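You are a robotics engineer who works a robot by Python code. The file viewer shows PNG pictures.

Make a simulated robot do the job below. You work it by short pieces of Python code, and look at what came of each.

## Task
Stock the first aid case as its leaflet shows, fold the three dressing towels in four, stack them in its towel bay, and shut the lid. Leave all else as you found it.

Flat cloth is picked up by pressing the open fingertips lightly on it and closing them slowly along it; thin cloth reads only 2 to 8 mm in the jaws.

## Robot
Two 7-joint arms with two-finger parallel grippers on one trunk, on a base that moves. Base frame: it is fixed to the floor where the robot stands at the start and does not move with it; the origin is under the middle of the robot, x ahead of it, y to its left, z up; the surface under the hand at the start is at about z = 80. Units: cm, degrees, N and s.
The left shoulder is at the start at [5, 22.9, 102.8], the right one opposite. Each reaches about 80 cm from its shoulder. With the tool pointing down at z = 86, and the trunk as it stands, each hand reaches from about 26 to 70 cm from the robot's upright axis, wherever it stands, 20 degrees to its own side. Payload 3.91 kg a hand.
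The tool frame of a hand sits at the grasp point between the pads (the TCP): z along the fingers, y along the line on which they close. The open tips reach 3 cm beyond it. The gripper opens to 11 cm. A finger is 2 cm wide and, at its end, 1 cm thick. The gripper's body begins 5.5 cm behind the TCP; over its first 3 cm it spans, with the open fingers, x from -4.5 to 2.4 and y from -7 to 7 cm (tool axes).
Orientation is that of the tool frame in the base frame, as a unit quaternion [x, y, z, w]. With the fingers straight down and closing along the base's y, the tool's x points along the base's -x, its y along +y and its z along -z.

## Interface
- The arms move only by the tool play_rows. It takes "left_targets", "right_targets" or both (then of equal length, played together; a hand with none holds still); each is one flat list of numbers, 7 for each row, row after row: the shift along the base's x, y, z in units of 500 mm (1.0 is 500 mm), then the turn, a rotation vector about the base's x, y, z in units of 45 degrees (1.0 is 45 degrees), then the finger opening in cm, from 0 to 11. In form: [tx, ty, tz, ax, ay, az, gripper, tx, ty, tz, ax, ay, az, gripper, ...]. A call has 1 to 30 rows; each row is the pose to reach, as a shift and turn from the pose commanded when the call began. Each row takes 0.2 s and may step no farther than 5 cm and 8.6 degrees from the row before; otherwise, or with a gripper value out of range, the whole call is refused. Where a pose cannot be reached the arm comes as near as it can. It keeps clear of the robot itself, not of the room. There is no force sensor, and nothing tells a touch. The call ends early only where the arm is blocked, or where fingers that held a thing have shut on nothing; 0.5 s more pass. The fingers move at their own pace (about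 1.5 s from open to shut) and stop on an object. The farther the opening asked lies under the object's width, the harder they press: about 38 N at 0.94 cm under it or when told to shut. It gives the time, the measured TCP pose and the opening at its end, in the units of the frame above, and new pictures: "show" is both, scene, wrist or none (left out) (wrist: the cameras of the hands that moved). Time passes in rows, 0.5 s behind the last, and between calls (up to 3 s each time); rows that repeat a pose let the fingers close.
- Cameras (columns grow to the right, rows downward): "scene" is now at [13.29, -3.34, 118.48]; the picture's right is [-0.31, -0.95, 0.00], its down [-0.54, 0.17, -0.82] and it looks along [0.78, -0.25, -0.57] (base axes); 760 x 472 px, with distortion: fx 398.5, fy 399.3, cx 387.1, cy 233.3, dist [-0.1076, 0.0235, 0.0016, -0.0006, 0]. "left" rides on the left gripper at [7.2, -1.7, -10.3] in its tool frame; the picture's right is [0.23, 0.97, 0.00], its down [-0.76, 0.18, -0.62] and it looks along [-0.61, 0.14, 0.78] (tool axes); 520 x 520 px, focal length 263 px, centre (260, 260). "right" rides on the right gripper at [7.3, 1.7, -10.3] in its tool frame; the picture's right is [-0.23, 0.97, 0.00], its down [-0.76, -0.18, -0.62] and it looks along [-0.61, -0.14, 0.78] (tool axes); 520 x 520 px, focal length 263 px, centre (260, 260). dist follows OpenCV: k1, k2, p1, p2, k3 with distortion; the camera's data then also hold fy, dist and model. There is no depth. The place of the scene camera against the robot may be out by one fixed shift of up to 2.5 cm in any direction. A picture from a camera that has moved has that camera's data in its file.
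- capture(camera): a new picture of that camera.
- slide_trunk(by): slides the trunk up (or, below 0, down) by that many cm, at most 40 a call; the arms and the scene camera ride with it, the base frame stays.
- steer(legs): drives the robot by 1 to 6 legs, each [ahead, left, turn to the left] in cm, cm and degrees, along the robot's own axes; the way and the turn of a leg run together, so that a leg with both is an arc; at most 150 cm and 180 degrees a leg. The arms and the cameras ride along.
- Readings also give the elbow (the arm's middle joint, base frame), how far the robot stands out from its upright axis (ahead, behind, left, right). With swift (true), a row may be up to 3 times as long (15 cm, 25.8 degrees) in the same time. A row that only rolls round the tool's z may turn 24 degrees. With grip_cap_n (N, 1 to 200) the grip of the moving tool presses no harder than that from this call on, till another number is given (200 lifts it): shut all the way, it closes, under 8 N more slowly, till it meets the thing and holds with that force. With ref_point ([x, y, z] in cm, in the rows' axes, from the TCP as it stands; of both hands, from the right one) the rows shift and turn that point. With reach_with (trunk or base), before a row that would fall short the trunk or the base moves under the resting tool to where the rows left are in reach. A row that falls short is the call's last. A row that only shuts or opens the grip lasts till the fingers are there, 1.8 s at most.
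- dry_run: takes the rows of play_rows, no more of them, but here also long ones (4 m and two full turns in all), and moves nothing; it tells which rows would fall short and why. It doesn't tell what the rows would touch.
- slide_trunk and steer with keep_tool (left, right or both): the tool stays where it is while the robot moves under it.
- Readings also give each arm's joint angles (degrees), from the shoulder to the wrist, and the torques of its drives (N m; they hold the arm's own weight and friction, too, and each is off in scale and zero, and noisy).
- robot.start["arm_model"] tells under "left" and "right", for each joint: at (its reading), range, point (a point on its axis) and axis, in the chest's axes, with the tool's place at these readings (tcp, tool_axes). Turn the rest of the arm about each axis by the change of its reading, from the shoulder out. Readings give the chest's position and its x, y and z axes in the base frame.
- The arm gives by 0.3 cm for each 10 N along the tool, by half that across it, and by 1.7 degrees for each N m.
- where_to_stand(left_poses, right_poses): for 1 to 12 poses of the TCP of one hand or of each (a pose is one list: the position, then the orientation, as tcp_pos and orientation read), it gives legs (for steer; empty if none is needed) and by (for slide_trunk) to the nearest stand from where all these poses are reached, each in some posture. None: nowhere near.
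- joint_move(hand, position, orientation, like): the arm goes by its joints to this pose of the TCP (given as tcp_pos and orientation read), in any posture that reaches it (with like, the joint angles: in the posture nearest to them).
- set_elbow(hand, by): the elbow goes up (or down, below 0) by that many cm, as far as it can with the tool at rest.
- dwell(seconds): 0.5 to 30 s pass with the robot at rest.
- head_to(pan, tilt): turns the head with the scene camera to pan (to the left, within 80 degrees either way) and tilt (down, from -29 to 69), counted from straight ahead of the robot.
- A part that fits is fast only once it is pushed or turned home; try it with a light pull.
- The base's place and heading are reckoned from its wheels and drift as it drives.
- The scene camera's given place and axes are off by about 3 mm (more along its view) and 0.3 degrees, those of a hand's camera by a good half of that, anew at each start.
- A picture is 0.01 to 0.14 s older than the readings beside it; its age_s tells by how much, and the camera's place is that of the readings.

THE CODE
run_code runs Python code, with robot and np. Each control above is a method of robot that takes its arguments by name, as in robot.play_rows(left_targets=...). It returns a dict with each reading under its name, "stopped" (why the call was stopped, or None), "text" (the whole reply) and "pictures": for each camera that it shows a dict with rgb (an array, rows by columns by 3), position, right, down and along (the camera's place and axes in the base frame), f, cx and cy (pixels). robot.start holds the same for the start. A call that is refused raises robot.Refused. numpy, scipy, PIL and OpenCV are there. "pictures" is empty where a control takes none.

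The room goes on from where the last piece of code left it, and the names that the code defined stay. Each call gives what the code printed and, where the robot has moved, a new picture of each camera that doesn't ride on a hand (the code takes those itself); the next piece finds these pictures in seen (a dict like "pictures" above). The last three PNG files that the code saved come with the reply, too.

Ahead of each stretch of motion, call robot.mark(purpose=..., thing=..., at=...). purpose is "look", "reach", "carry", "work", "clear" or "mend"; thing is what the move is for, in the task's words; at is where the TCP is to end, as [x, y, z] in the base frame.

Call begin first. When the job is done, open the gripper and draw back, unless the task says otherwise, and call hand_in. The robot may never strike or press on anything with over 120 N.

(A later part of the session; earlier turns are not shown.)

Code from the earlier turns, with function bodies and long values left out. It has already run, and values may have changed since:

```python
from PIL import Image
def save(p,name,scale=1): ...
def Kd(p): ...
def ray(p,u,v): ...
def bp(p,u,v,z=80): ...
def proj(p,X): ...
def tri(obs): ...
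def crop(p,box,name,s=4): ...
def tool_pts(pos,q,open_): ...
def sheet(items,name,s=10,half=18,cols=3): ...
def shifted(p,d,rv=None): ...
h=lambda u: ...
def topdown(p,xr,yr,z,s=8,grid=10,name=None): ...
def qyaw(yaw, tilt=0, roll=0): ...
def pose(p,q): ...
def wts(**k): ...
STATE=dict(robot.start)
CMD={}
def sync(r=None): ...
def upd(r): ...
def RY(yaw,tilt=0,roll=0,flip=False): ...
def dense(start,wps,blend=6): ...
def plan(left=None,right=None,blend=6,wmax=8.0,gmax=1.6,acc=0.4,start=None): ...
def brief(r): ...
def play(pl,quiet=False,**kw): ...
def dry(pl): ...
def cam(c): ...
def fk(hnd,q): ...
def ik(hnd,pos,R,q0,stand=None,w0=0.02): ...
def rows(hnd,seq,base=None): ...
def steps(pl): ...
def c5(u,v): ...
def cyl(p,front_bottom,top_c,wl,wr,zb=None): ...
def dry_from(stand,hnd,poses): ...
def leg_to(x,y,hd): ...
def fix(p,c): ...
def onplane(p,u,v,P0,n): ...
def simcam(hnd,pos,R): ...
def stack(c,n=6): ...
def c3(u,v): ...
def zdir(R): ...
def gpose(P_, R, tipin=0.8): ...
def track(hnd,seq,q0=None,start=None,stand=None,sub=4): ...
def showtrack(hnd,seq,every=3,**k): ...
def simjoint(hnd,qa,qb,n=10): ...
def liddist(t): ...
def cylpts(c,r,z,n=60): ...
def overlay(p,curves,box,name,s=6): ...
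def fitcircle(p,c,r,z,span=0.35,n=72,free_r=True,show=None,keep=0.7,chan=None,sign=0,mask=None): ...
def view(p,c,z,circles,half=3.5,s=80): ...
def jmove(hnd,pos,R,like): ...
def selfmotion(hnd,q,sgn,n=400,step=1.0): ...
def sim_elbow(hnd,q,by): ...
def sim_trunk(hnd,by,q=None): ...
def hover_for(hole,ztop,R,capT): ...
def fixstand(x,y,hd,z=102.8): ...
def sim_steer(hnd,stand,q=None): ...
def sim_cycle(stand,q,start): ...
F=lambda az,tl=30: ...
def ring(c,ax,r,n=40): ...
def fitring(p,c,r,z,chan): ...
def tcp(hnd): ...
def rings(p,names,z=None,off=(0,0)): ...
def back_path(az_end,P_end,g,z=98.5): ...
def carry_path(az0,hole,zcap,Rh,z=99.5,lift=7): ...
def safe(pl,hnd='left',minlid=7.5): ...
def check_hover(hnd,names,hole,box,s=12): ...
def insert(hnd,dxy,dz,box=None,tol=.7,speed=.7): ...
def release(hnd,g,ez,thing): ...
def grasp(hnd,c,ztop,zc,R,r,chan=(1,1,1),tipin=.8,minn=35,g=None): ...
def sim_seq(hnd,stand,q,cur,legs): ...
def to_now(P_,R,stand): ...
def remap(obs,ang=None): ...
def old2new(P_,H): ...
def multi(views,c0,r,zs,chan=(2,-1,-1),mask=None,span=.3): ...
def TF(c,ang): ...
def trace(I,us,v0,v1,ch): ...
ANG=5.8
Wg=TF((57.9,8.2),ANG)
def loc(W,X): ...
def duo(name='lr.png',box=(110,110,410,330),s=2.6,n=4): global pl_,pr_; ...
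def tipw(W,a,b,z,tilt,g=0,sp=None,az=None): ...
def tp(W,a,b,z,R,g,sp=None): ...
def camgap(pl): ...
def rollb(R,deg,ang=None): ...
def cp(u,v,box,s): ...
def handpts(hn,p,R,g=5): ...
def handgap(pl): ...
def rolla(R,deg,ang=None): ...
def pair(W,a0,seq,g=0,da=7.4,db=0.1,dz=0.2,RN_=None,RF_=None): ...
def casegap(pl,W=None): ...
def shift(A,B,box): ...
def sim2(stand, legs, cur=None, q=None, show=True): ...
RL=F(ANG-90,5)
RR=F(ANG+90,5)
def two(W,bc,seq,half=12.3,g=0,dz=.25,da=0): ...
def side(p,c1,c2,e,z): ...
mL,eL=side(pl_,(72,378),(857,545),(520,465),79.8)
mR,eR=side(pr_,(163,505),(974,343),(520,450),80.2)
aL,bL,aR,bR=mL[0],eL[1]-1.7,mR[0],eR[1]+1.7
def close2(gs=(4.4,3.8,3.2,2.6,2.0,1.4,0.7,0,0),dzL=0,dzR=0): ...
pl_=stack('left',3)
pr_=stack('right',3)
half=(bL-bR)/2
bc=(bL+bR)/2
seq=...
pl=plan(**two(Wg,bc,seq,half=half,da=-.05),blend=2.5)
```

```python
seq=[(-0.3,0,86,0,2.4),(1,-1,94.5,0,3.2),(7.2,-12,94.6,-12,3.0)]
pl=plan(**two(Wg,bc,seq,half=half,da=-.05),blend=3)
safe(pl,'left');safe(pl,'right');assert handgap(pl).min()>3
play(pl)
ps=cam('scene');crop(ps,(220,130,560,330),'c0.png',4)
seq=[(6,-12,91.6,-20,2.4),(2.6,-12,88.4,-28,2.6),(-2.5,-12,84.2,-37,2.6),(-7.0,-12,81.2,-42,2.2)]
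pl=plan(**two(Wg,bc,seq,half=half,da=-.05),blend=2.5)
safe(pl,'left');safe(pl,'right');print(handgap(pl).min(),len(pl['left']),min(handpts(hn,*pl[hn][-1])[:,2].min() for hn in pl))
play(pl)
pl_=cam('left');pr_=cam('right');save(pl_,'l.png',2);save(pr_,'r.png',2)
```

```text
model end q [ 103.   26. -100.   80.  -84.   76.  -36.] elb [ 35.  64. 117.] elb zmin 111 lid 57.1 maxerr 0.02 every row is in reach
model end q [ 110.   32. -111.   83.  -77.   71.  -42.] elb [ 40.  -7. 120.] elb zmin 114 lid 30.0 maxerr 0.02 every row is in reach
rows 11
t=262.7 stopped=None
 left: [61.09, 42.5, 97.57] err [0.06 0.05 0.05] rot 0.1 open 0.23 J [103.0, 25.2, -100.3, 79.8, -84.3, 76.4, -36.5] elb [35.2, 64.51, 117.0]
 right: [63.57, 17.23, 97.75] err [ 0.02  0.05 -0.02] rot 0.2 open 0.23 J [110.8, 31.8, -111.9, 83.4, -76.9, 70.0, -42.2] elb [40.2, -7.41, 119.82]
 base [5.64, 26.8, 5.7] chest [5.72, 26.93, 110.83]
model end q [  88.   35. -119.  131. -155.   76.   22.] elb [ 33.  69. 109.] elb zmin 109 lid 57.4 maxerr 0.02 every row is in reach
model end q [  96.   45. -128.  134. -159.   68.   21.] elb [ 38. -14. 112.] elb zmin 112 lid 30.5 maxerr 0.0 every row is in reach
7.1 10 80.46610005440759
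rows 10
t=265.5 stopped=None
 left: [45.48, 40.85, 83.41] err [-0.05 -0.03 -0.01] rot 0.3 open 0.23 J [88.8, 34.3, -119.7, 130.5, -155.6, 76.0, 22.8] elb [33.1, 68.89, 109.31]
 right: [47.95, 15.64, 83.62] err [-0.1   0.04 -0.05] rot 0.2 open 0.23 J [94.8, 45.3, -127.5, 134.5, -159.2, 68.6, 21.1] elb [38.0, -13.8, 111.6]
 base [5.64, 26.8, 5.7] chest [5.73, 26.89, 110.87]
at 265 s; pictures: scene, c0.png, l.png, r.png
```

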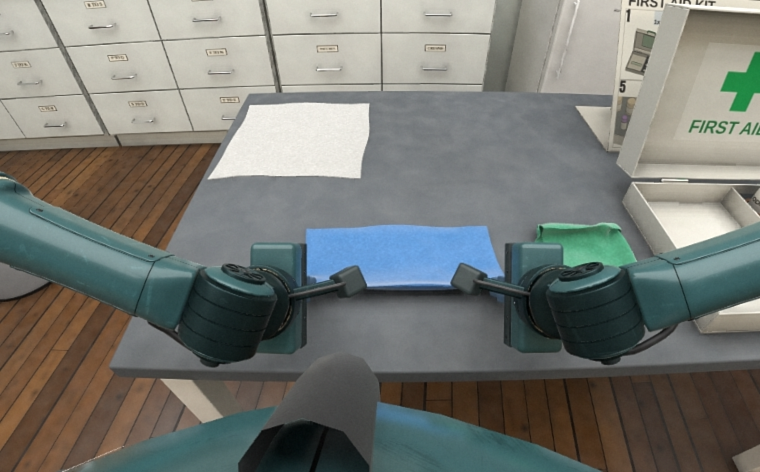

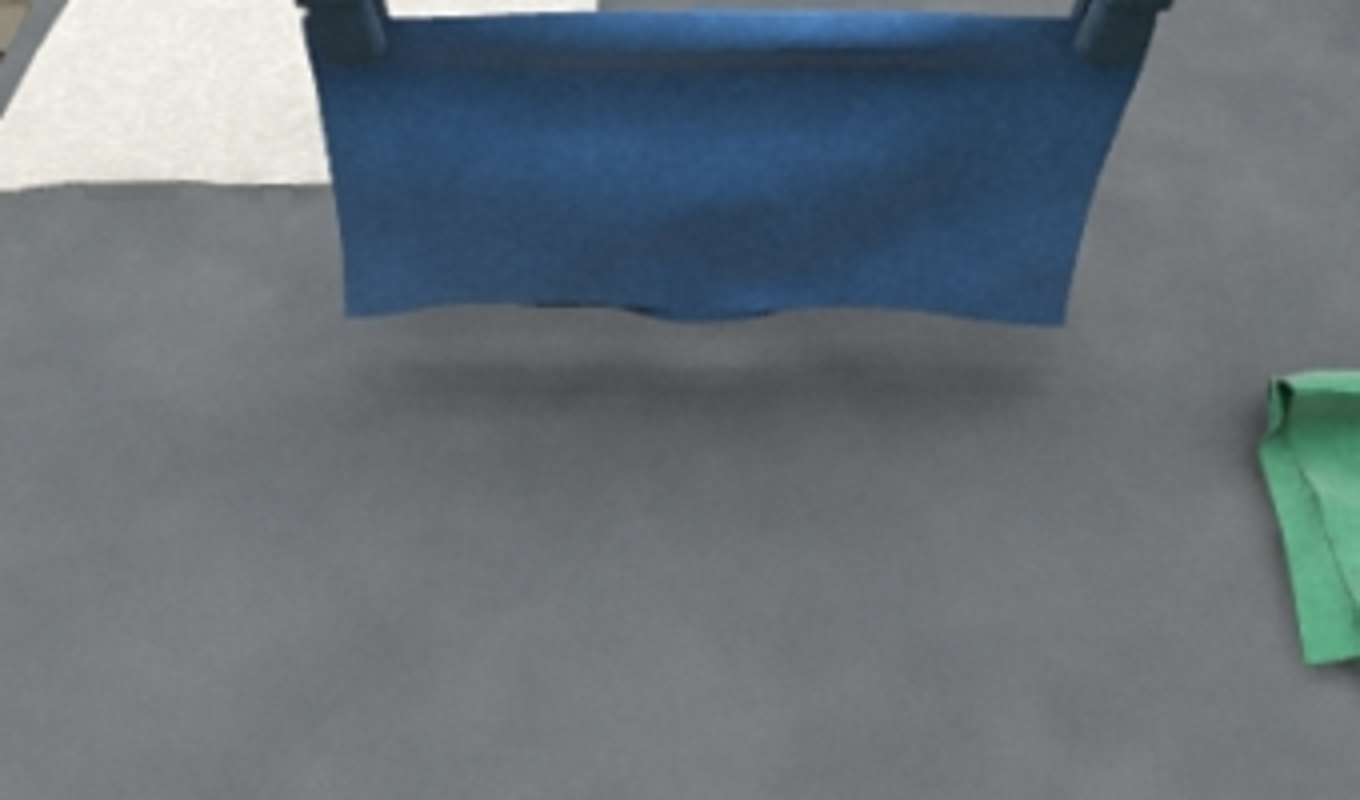

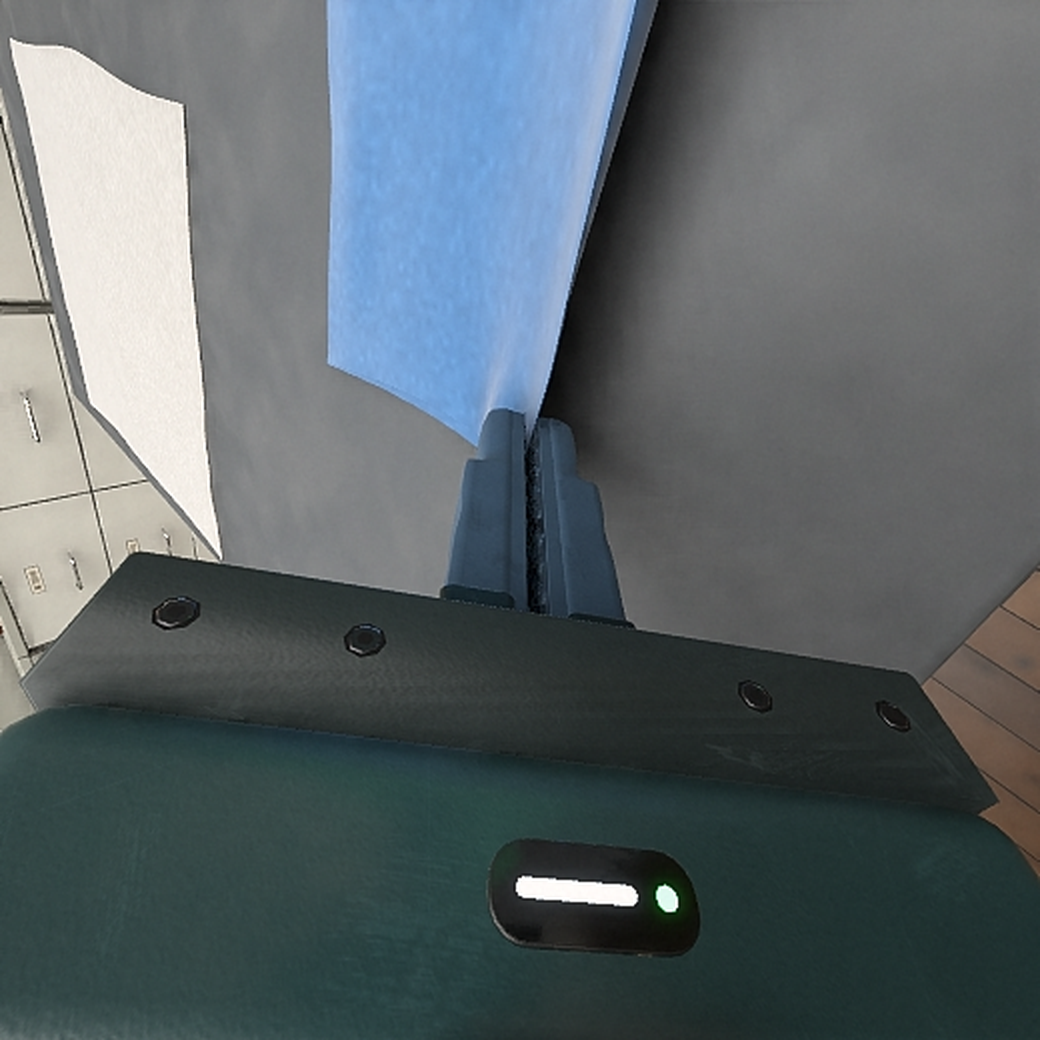

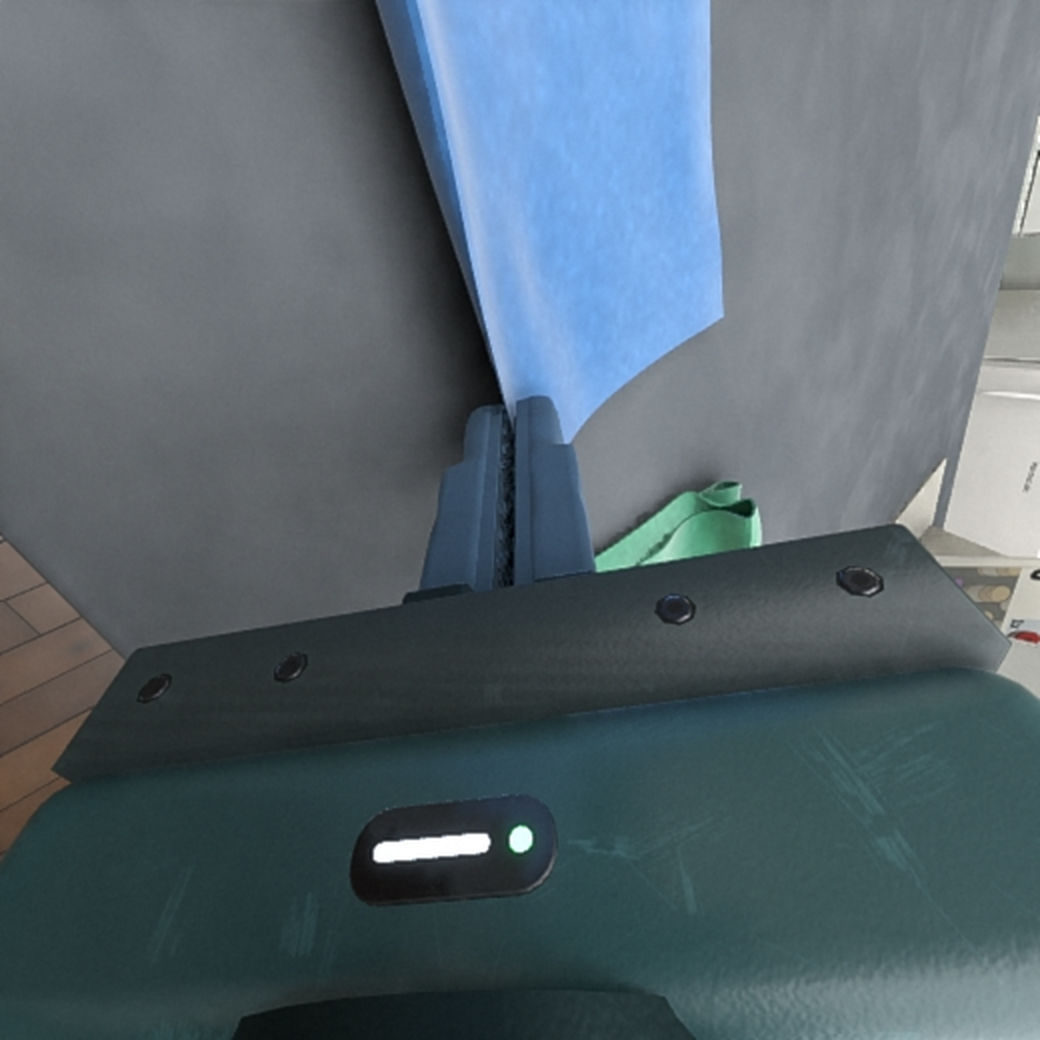

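```python
def slipout(hn,g,side_):
    # open so that one finger (side_: +1/-1 along tool y) stays put
    p,R,_=CMD[hn];return [p-side_*R.apply([0,(g-STATE[hn+'_opening'])/2,0])*.7,R,g]
st={}
for hn in('left','right'):
    y=CMD[hn][1].apply([0,1,0]);st[hn]=slipout(hn,1.8,1 if y[2]<0 else -1)
RN=F(ANG,26);RFa=F(ANG,-10)
bl,br=bc-12+half,bc-12-half
p2=plan(left=[tp(Wg,-9.6,bl,84.6,rollb(RL,-35),3,2.4),tp(Wg,-7.5,30,87.5,F(ANG-40,27),5),tp(Wg,-5.5,21.2,83,RN,5,3)],right=[tp(Wg,-9.6,br,84.8,rollb(RR,-35),3,2.4),tp(Wg,1,11.5,88,F(ANG+40,-3),5),tp(Wg,3.8,21.4,83,RFa,5,3)],start=st,blend=2.5)
pl={hn:[tuple(st[hn])]+p2[hn] for hn in st}
print(handgap(pl));safe(pl,'left');safe(pl,'right');assert handgap(pl).min()>3
robot.mark(purpose="reach", thing="blue dressing towel, short midline", at=list(pl['left'][-1][0]-[0,0,3]))
play(pl)
pl_=cam('left');pr_=cam('right');save(pl_,'l.png',2);save(pr_,'r.png',2)
```

```text
[ 7.1  7.1  6.9  6.   5.9  6.5  7.9  9.5 10.4 10.8 11.3 10.3  7.4  5.   4.9  4.6  4.9]
model end q [  81.   12.  -96.  105. -126.   87.   97.] elb [ 38.  58. 106.] elb zmin 106 lid 50.9 maxerr 0.01 every row is in reach
model end q [  92.    2. -109.   51.  -70.   84.   45.] elb [ 44.   8. 111.] elb zmin 111 lid 32.4 maxerr 0.01 every row is in reach
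rows 17
t=269.3 stopped=None
 left: [48.96, 28.59, 85.71] err [-0.02 -0.01  0.01] rot 0.2 open 5.01 J [81.1, 11.5, -96.1, 105.3, -126.4, 87.4, 96.6] elb [38.1, 57.5, 105.9]
 right: [59.96, 29.93, 85.92] err [-0.08  0.   -0.03] rot 0.3 open 4.95 J [90.9, 2.9, -107.0, 51.0, -70.9, 84.5, 45.5] elb [43.9, 8.11, 110.7]
 base [5.64, 26.8, 5.7] chest [5.72, 26.88, 110.83]
at 269 s; pictures: scene, l.png, r.png
```

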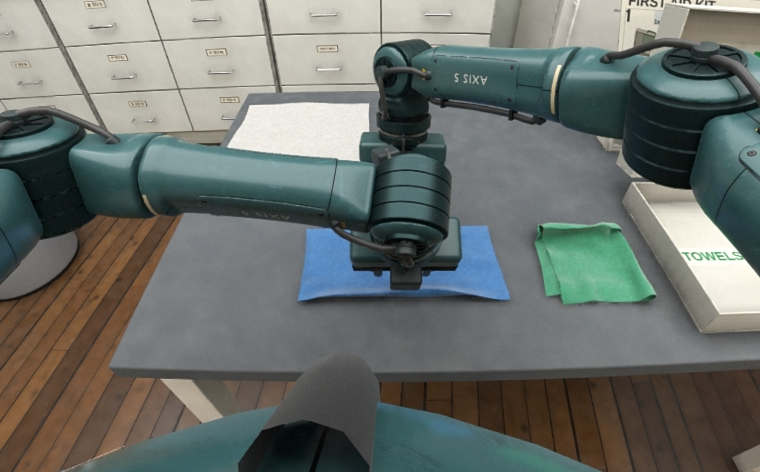

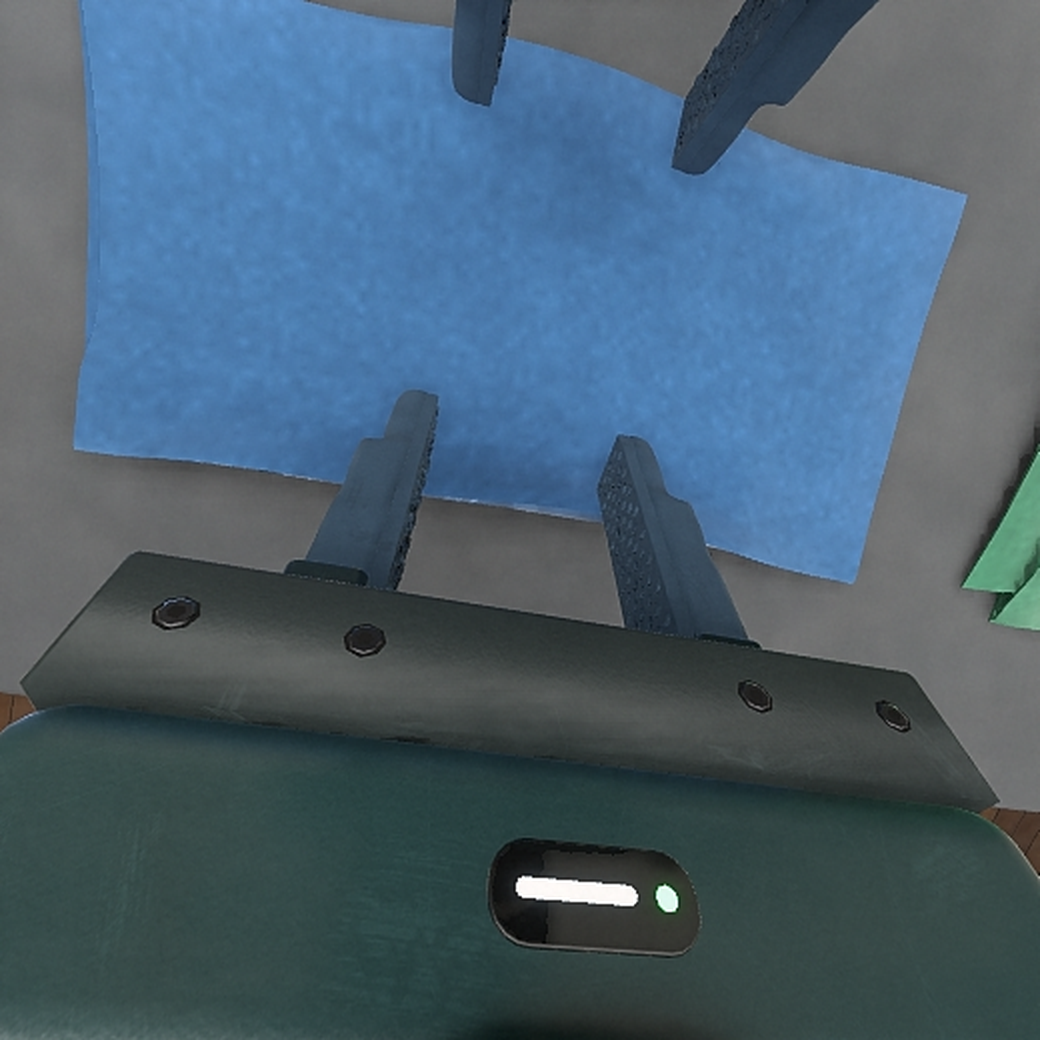

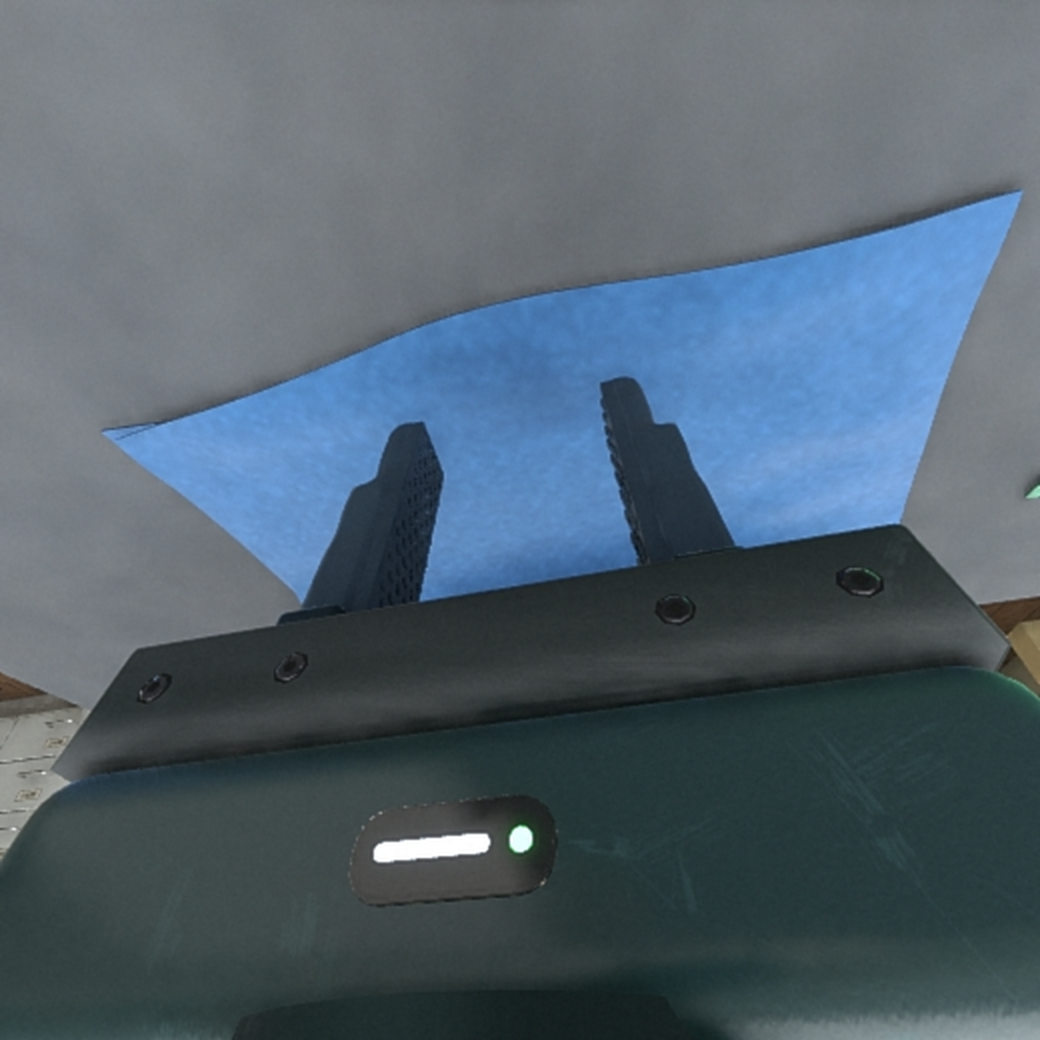

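```python
mL,eL=side(pl_,(74,448),(854,584),(520,510),80.3)
print(loc(Wg,bp(pl_,h(520),h(510),81.5)),loc(Wg,bp(pl_,h(966),h(196),79.9)),loc(Wg,bp(pl_,h(580),h(58),79.9)))
mR,eR=side(pr_,(110,434),(1022,191),(500,303),80.3)
ps=cam('scene');crop(ps,(280,200,540,320),'c.png',6)
for u,v,z in((299,300,80.3),(510,299,80.3),(400,295,81.3)):print(loc(Wg,bp(ps,u,v,z)))
```

```text
80.3 [-8.49 34.57 80.3 ] [-8.24  7.06 80.3 ] len 27.51 mid [-8.36 20.82 80.3 ] edge [-7.8 20.4 80.3]
[-7.58 20.57 81.5 ] [ 5.59  7.69 79.9 ] [ 6.   21.45 79.9 ]
80.3 [ 5.14 35.31 80.3 ] [ 6.02  7.65 80.3 ] len 27.67 mid [ 5.58 21.48 80.3 ] edge [ 6.38 21.26 80.3 ]
[-8.53 34.42 80.3 ]
[-8.35  6.43 80.3 ]
[-8.37 21.1  81.3 ]
at 269 s; pictures: c.png
```

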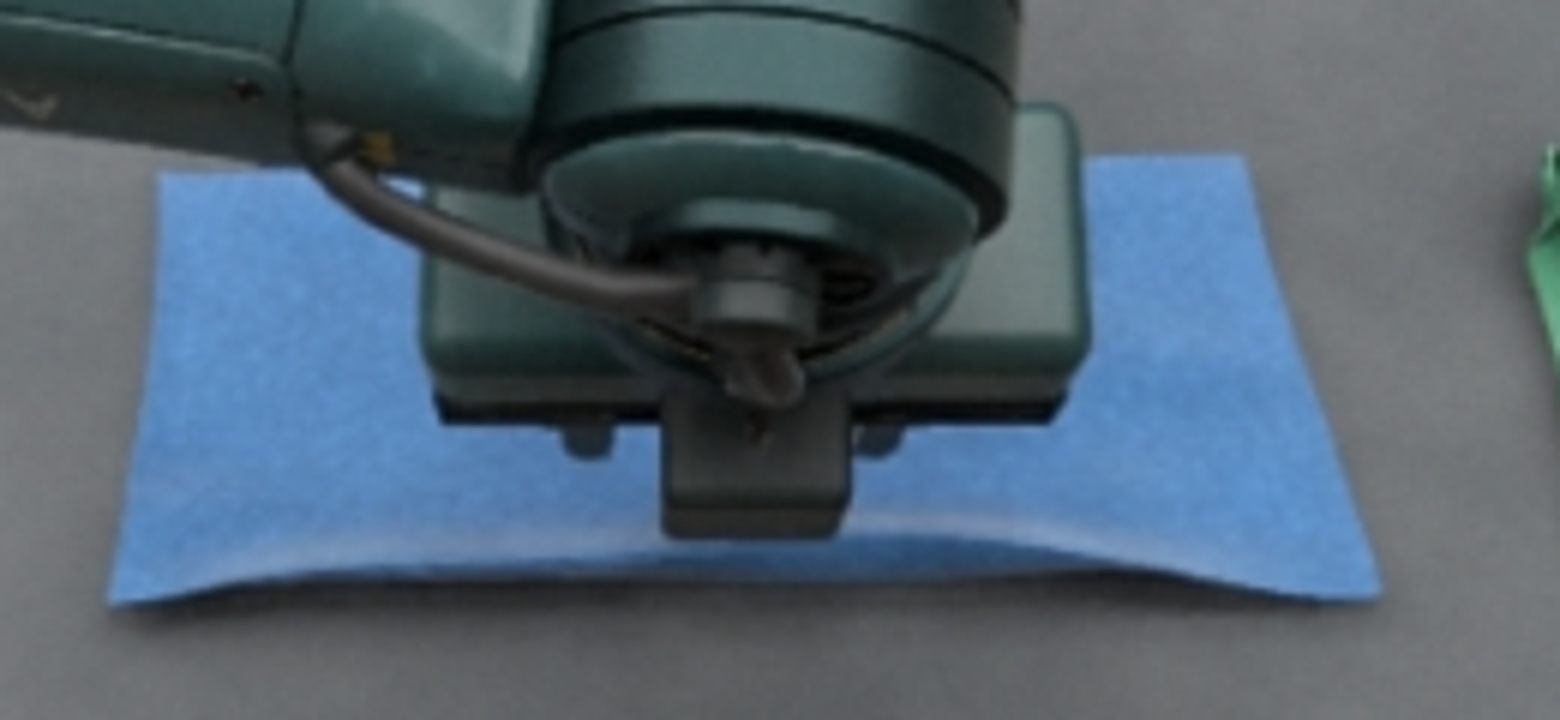

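```python
pl=plan(left=[tp(Wg,-5.6,20.85,79.9,RN,5,1.2)],right=[tp(Wg,3.4,21.45,80.1,RFa,5,1.2)]);print(handgap(pl).min())
r=play(pl)
ez={hn:STATE[hn+'_tcp_pos'][2]-CMD[hn][0][2] for hn in CMD};print(ez)
assert min(ez.values())>0.12
robot.mark(purpose="work", thing="blue dressing towel, pinch the short midline", at=list(CMD['left'][0]))
close2(dzL=ez['left']-.38,dzR=ez['right']-.38)
pl_=cam('left');pr_=cam('right');save(pl_,'l.png',2);save(pr_,'r.png',2)
```

```text
4.5
rows 4
t=270.5 stopped=None
 left: [48.95, 28.29, 82.96] err [0.04 0.05 0.36] rot 0.5 open 5.01 J [78.3, 10.8, -98.5, 103.4, -130.1, 85.0, 97.3] elb [37.91, 57.09, 104.3]
 right: [59.7, 29.99, 83.54] err [0.07 0.05 0.49] rot 0.3 open 4.97 J [88.5, 2.5, -107.9, 50.5, -72.3, 82.2, 45.3] elb [43.9, 8.4, 109.39]
 base [5.64, 26.8, 5.7] chest [5.61, 26.89, 110.88]
{'left': np.float64(0.3636178611024832), 'right': np.float64(0.4855767409633813)}
rows 9
t=278.3 stopped=None
 left: [48.98, 28.27, 82.95] err [0.07 0.03 0.37] rot 0.4 open 0.3 J [78.3, 10.7, -98.4, 103.2, -130.0, 85.0, 97.2] elb [37.91, 57.09, 104.3]
 right: [59.6, 30.03, 83.52] err [-0.03  0.09  0.36] rot 0.3 open 0.87 J [88.6, 2.7, -107.9, 50.9, -72.3, 82.1, 45.6] elb [43.88, 8.29, 109.51]
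 base [5.64, 26.8, 5.7] chest [5.61, 26.89, 110.84]
at 278 s; pictures: scene, l.png, r.png
```

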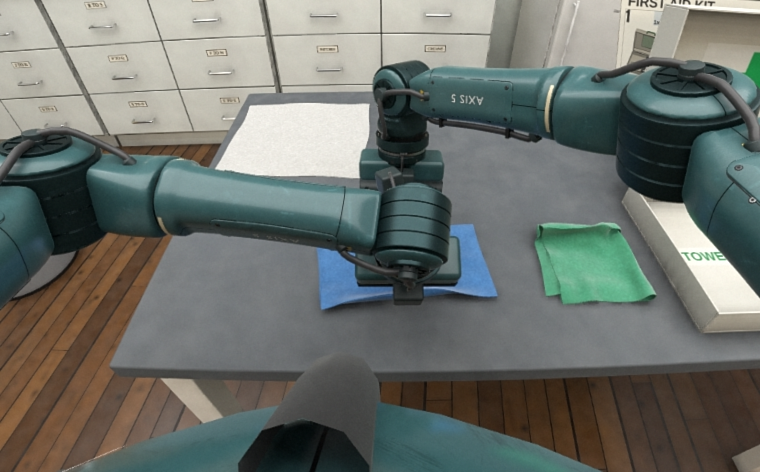

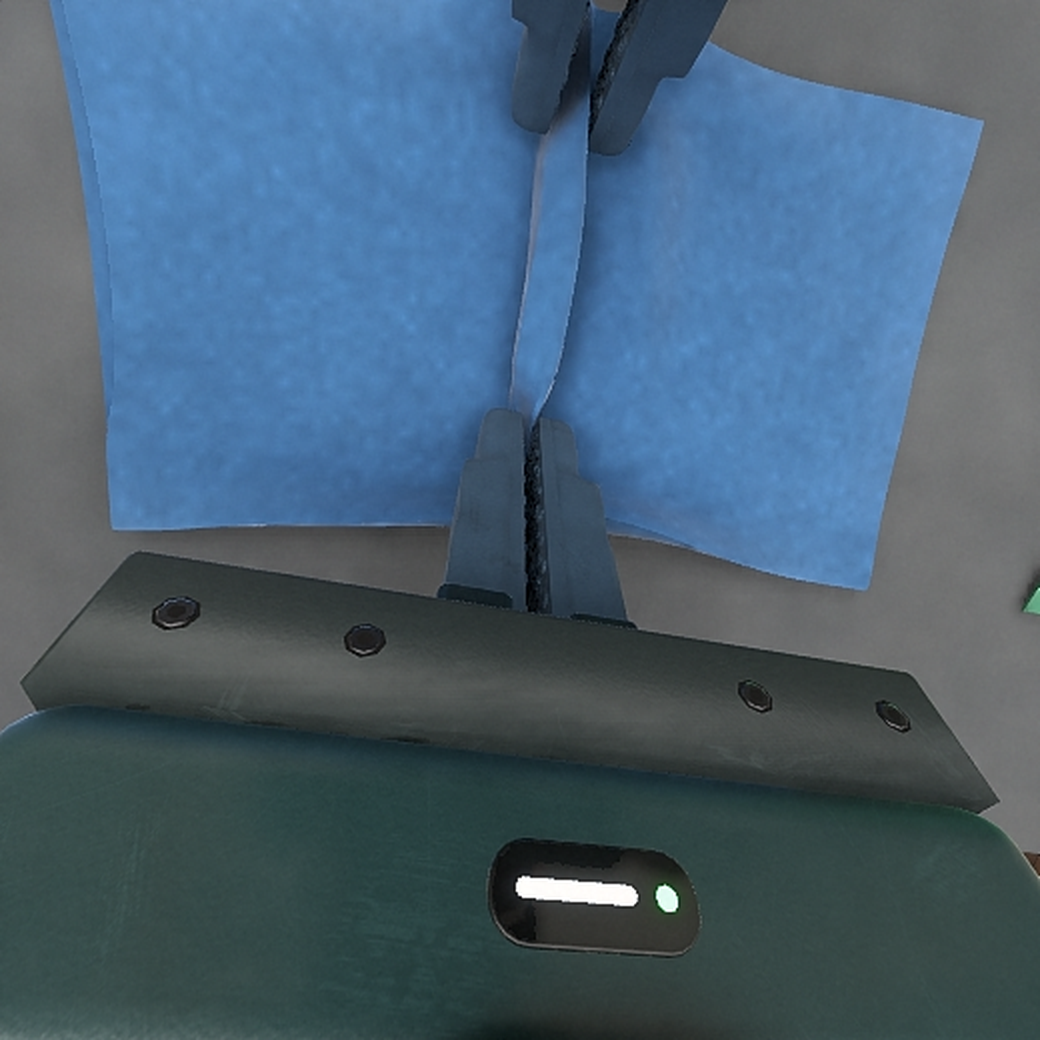

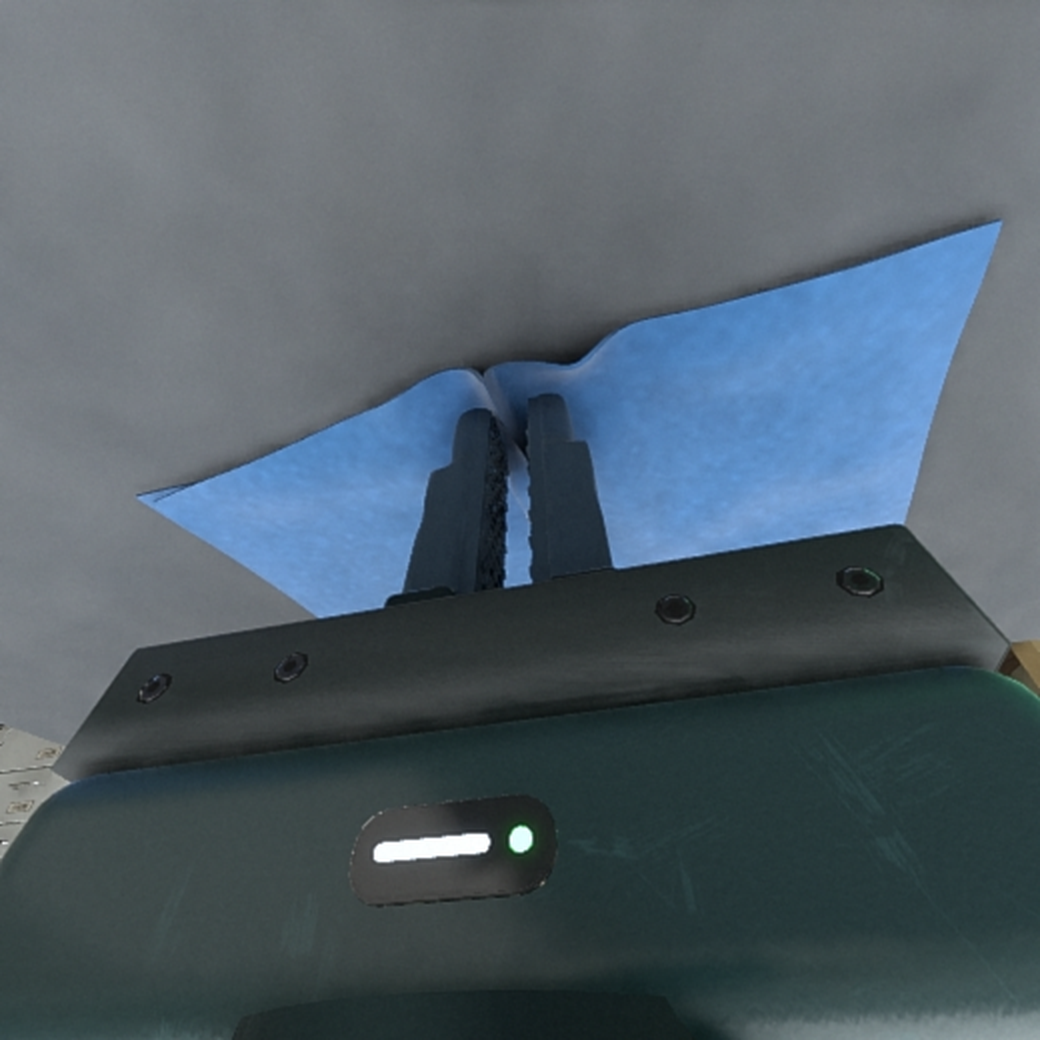

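```python
side(pl_,(112,528),(868,590),(420,525),80.3);side(pr_,(140,496),(1002,220),(630,323),80.3)
kw=dict(da=9.0,db=.6,dz=.25)
robot.mark(purpose="work", thing="blue dressing towel, second fold", at=list(Wg(-7,11.8,83.8)))
pl=plan(**pair(Wg,-5.6,[(0,21,86,0,2.4),(0,23.5,94.5,8,3),(0,28.3,94,22,2.6)],**kw),blend=2.5)
safe(pl,'left');safe(pl,'right');assert handgap(pl).min()>3
play(pl)
pl_=cam('left');pr_=cam('right');save(pl_,'l.png',2);save(pr_,'r.png',2)
```

```text
80.3 [-9.84 31.39 80.3 ] [-7.78  8.59 80.3 ] len 22.89 mid [-8.81 19.99 80.3 ] edge [-8.25 23.23 80.3 ]
80.3 [ 3.8  33.88 80.3 ] [ 6.38  9.87 80.3 ] len 24.15 mid [ 5.09 21.88 80.3 ] edge [ 5.93 18.1  80.3 ]
model end q [  96.   11.  -93.  107. -110.  109.   86.] elb [ 38.  57. 114.] elb zmin 105 lid 50.5 maxerr 0.02 every row is in reach
model end q [ 96.   6. -94.  54. -61.  81.  45.] elb [ 44.   7. 114.] elb zmin 110 lid 36.1 maxerr 0.02 every row is in reach
rows 9
t=280.6 stopped=None
 left: [48.21, 34.73, 96.48] err [-0.05  0.08 -0.02] rot 0.3 open 0.3 J [103.6, 10.4, -100.3, 107.2, -104.3, 101.7, 89.1] elb [37.9, 56.91, 117.81]
 right: [59.01, 36.28, 97.04] err [0.02 0.03 0.05] rot 0.1 open 0.23 J [96.2, 6.2, -94.8, 55.0, -60.3, 80.9, 44.9] elb [43.9, 6.39, 114.0]
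 base [5.64, 26.8, 5.7] chest [5.71, 26.89, 110.84]
at 281 s; pictures: scene, l.png, r.png
```

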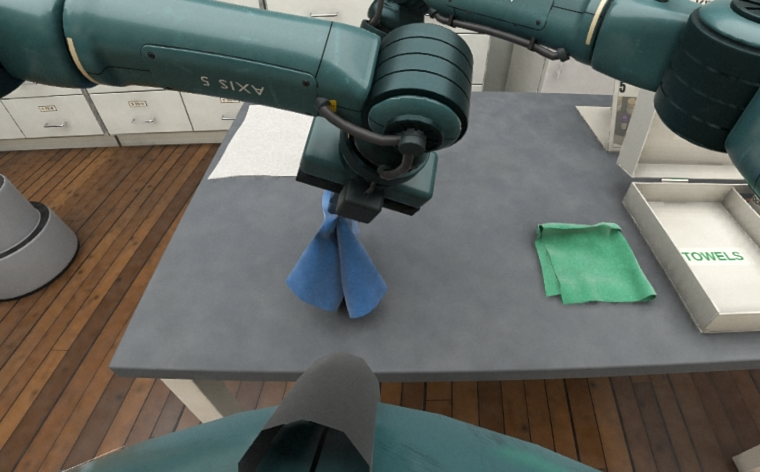

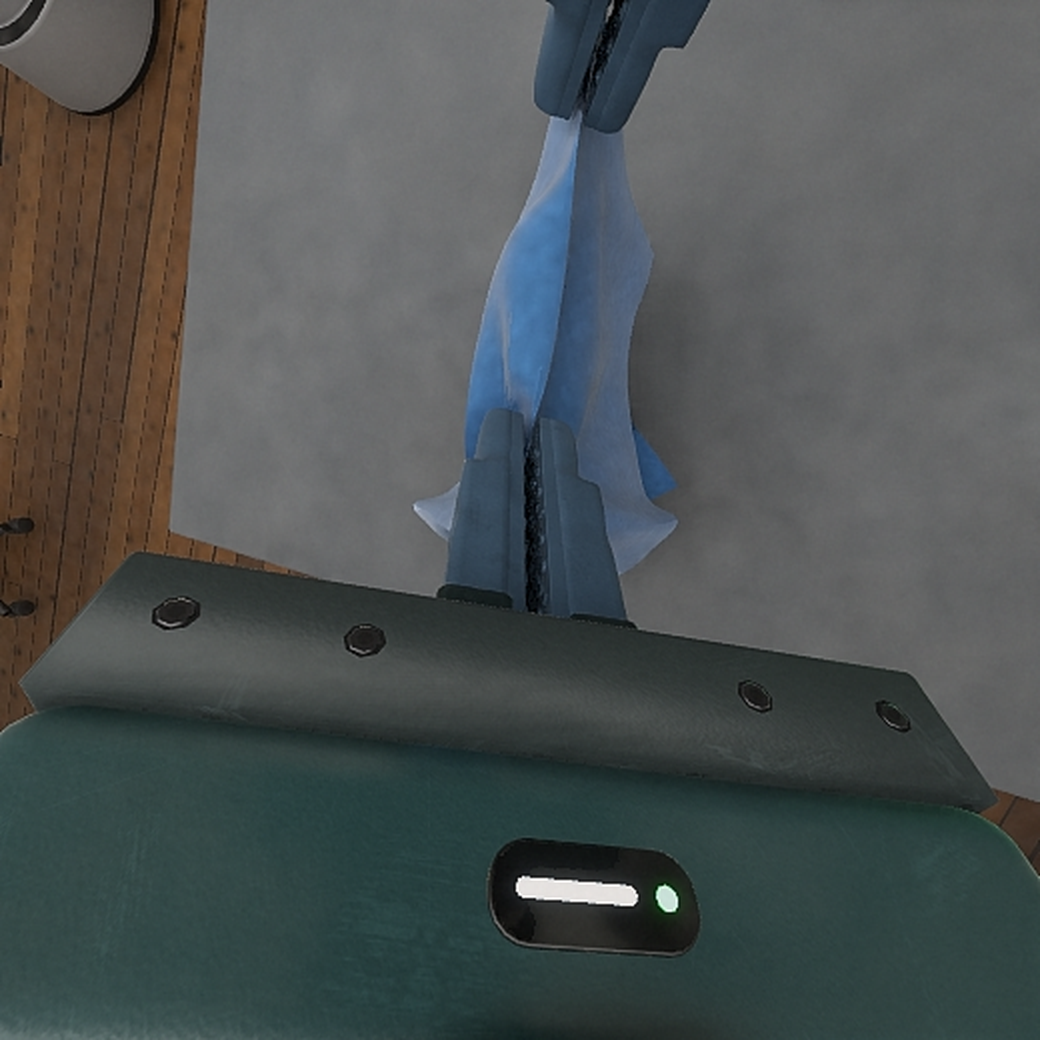

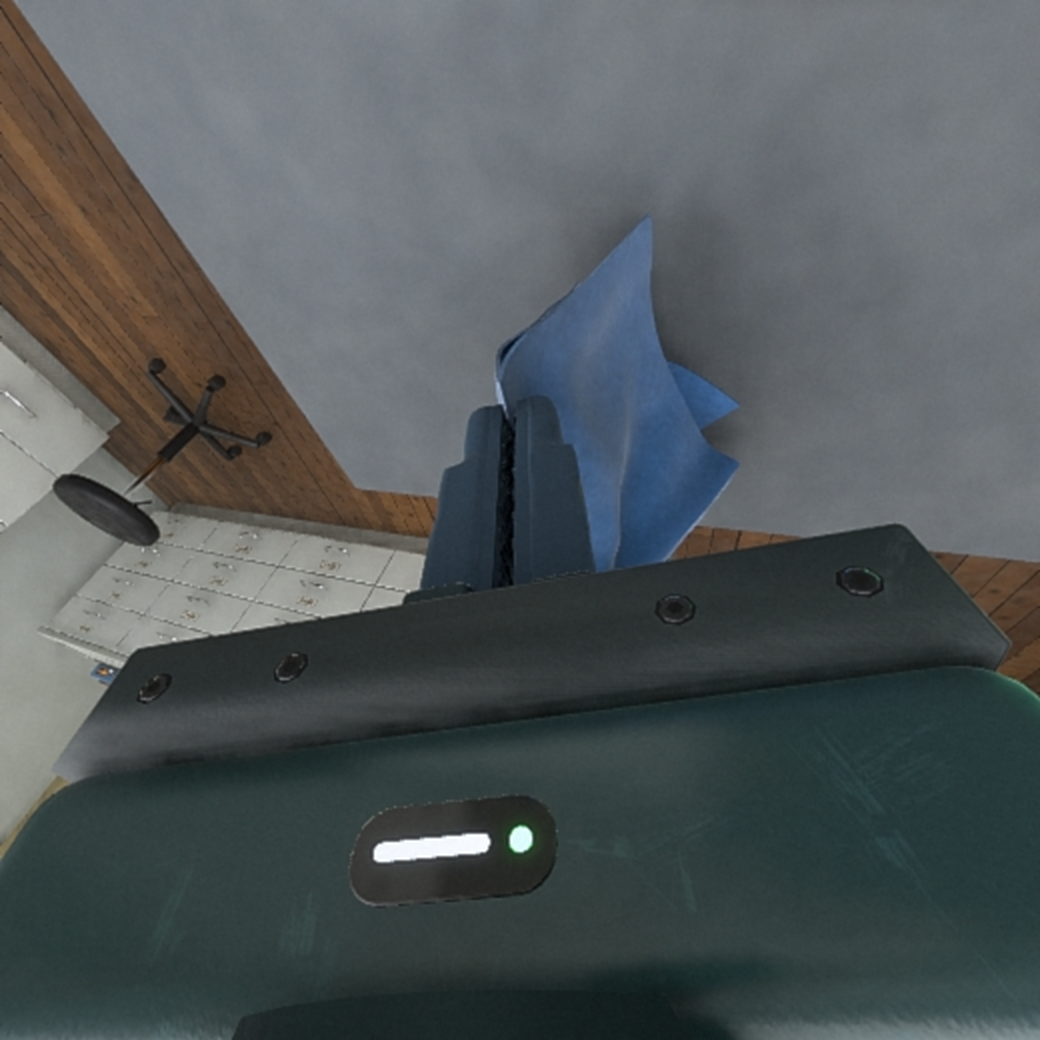

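```python
ps=stack('scene',3);
def bright(p,box,name,s,k=1.8,o=20):
    im=Image.fromarray(p['rgb']).crop(box);im=im.resize((im.width*s,im.height*s),Image.BICUBIC);Image.fromarray(np.clip((np.array(im).astype(float)-o)*k,0,255).astype(np.uint8)).save(name)
bright(ps,(260,180,420,340),'c.png',6);pr_=stack('right',3);bright(pr_,(220,90,400,300),'r.png',5,1.5);pl_=stack('left',3);bright(pl_,(190,30,360,300),'l.png',4,1.5)
for n_,o in(('R petal tip',[(pl_,h(678),h(522)),(pr_,h(739),h(464)),(ps,387,289)]),('low tip',[(pl_,h(676),h(491)),(pr_,h(739),h(405))]),('far corner',[(pl_,h(652),h(250)),(pr_,h(651),h(214))]),('L petal',[(pl_,h(413),h(505)),(ps,287,282)])):
    X,e=tri(o);print(n_,loc(Wg,X),e,proj(ps,X).round())
```

```text
R petal tip [-8.31 22.96 82.61] [0.18, 0.12, 0.19] [[386. 288.]]
low tip [-7.   23.42 79.44] [0.02, 0.02] [[382. 295.]]
far corner [ 4.05 27.46 81.27] [0.0, 0.0] [[357. 228.]]
L petal [-9.95 34.94 86.06] [0.23, 0.23] [[285. 281.]]
at 282 s; pictures: c.png, r.png, l.png
```

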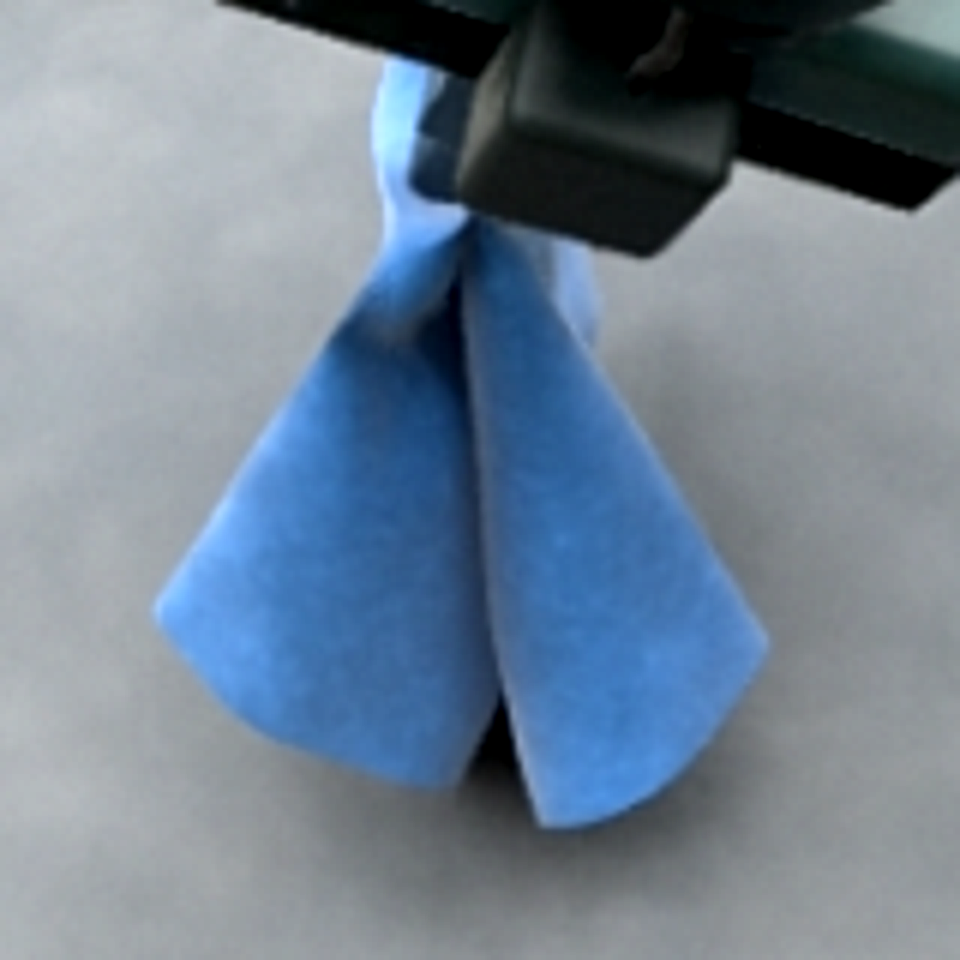

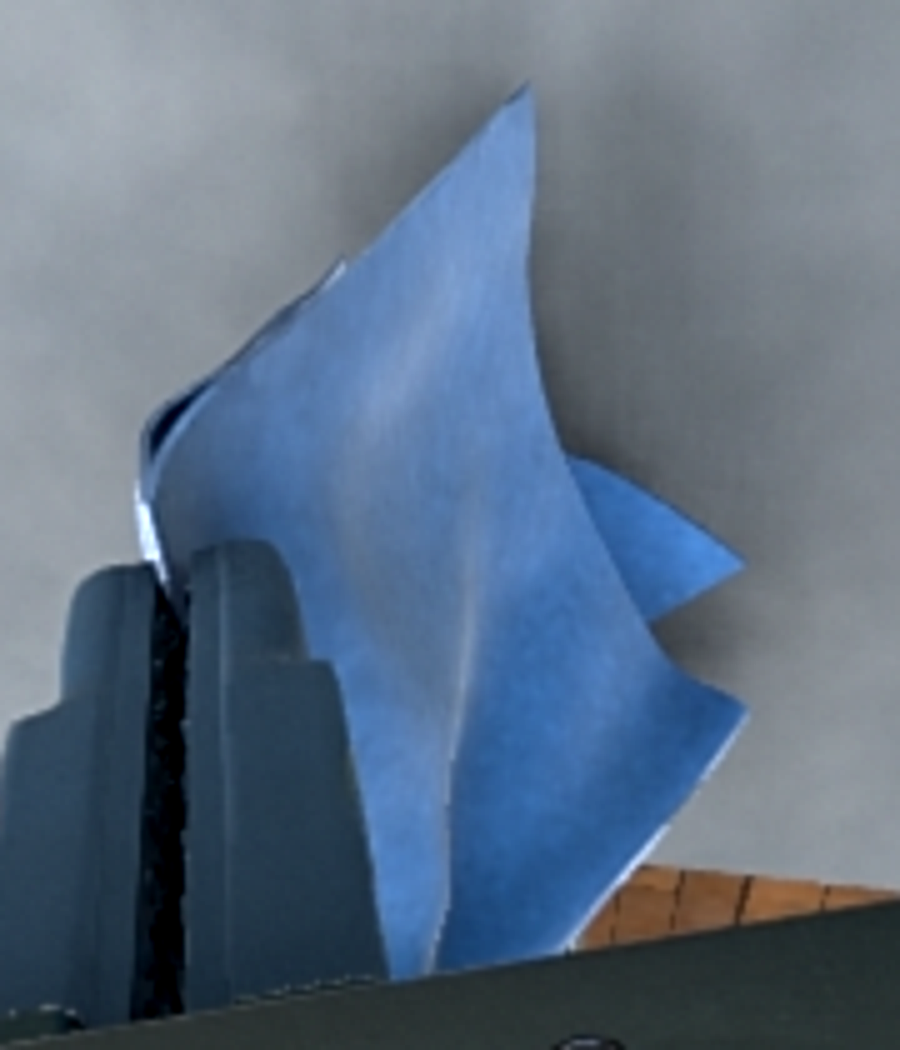

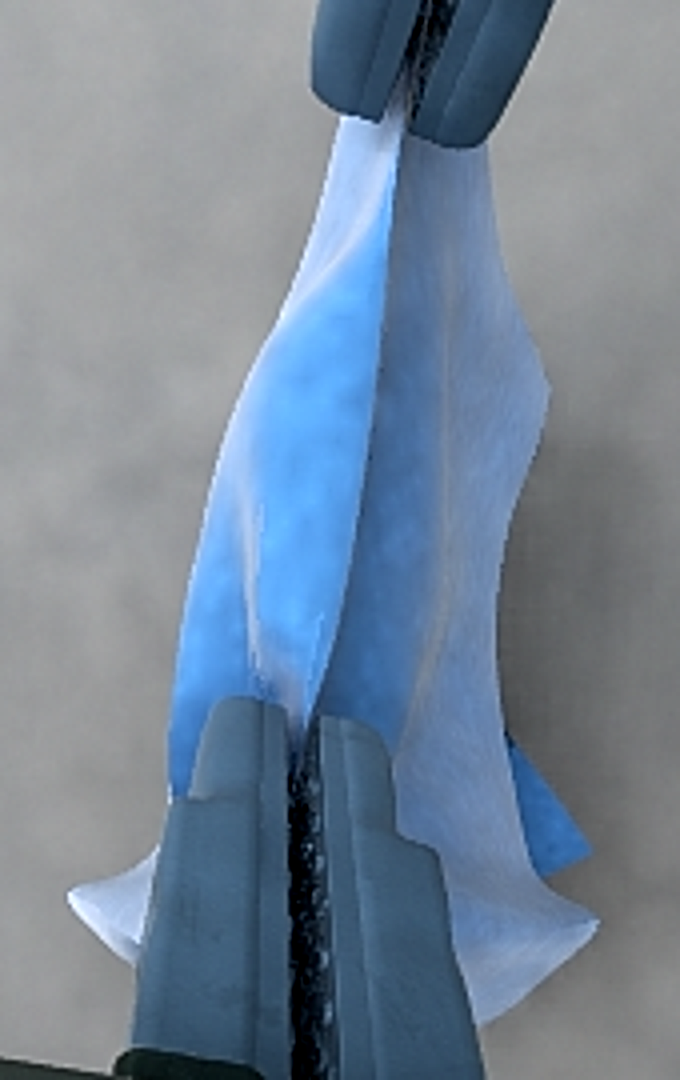

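```python
robot.mark(purpose="mend", thing="blue dressing towel, spread it again", at=list(Wg(-0.5,23.5,83.6)))
pl=plan(**pair(Wg,-5.6,[(-6,24,96.3,0,2.6),(-5,23.5,91.8,0,2.2),(5.8,23.5,81.0,0,1.7)],**kw),blend=2)
safe(pl,'left');safe(pl,'right');assert handgap(pl).min()>3
play(pl)
pl_=cam('left');pr_=cam('right');save(pl_,'l.png',2);save(pr_,'r.png',2)
```

```text
model end q [  87.   14. -105.   96. -122.   74.   91.] elb [ 38.  59. 109.] elb zmin 109 lid 49.5 maxerr 0.01 right hand would fall short: row 14, 15 (row 14: the arm is stretched; short by 1.6 cm and 0.0 degrees; no clear posture reaches the last pose from here; it does with the base 10.0 cm ahead and 0.0 to the left; it does with the tool turned by [23.0, -19.0, -4.0] degrees about the base axes; with reach_with the robot looks for a place from which the rows are in reach)
Traceback (most recent call last):
  File "code145", line 3, in <module>
    safe(pl,'left');safe(pl,'right');assert handgap(pl).min()>3
    ~~~~^^^^^^^^^^^
  File "code57", line 8, in safe
    assert d.startswith('every') and ld>=minlid
           ^^^^^^^^^^^^^^^^^^^^^^^^^^^^^^^^^^^^
AssertionError
at 282 s; pictures: scene
```

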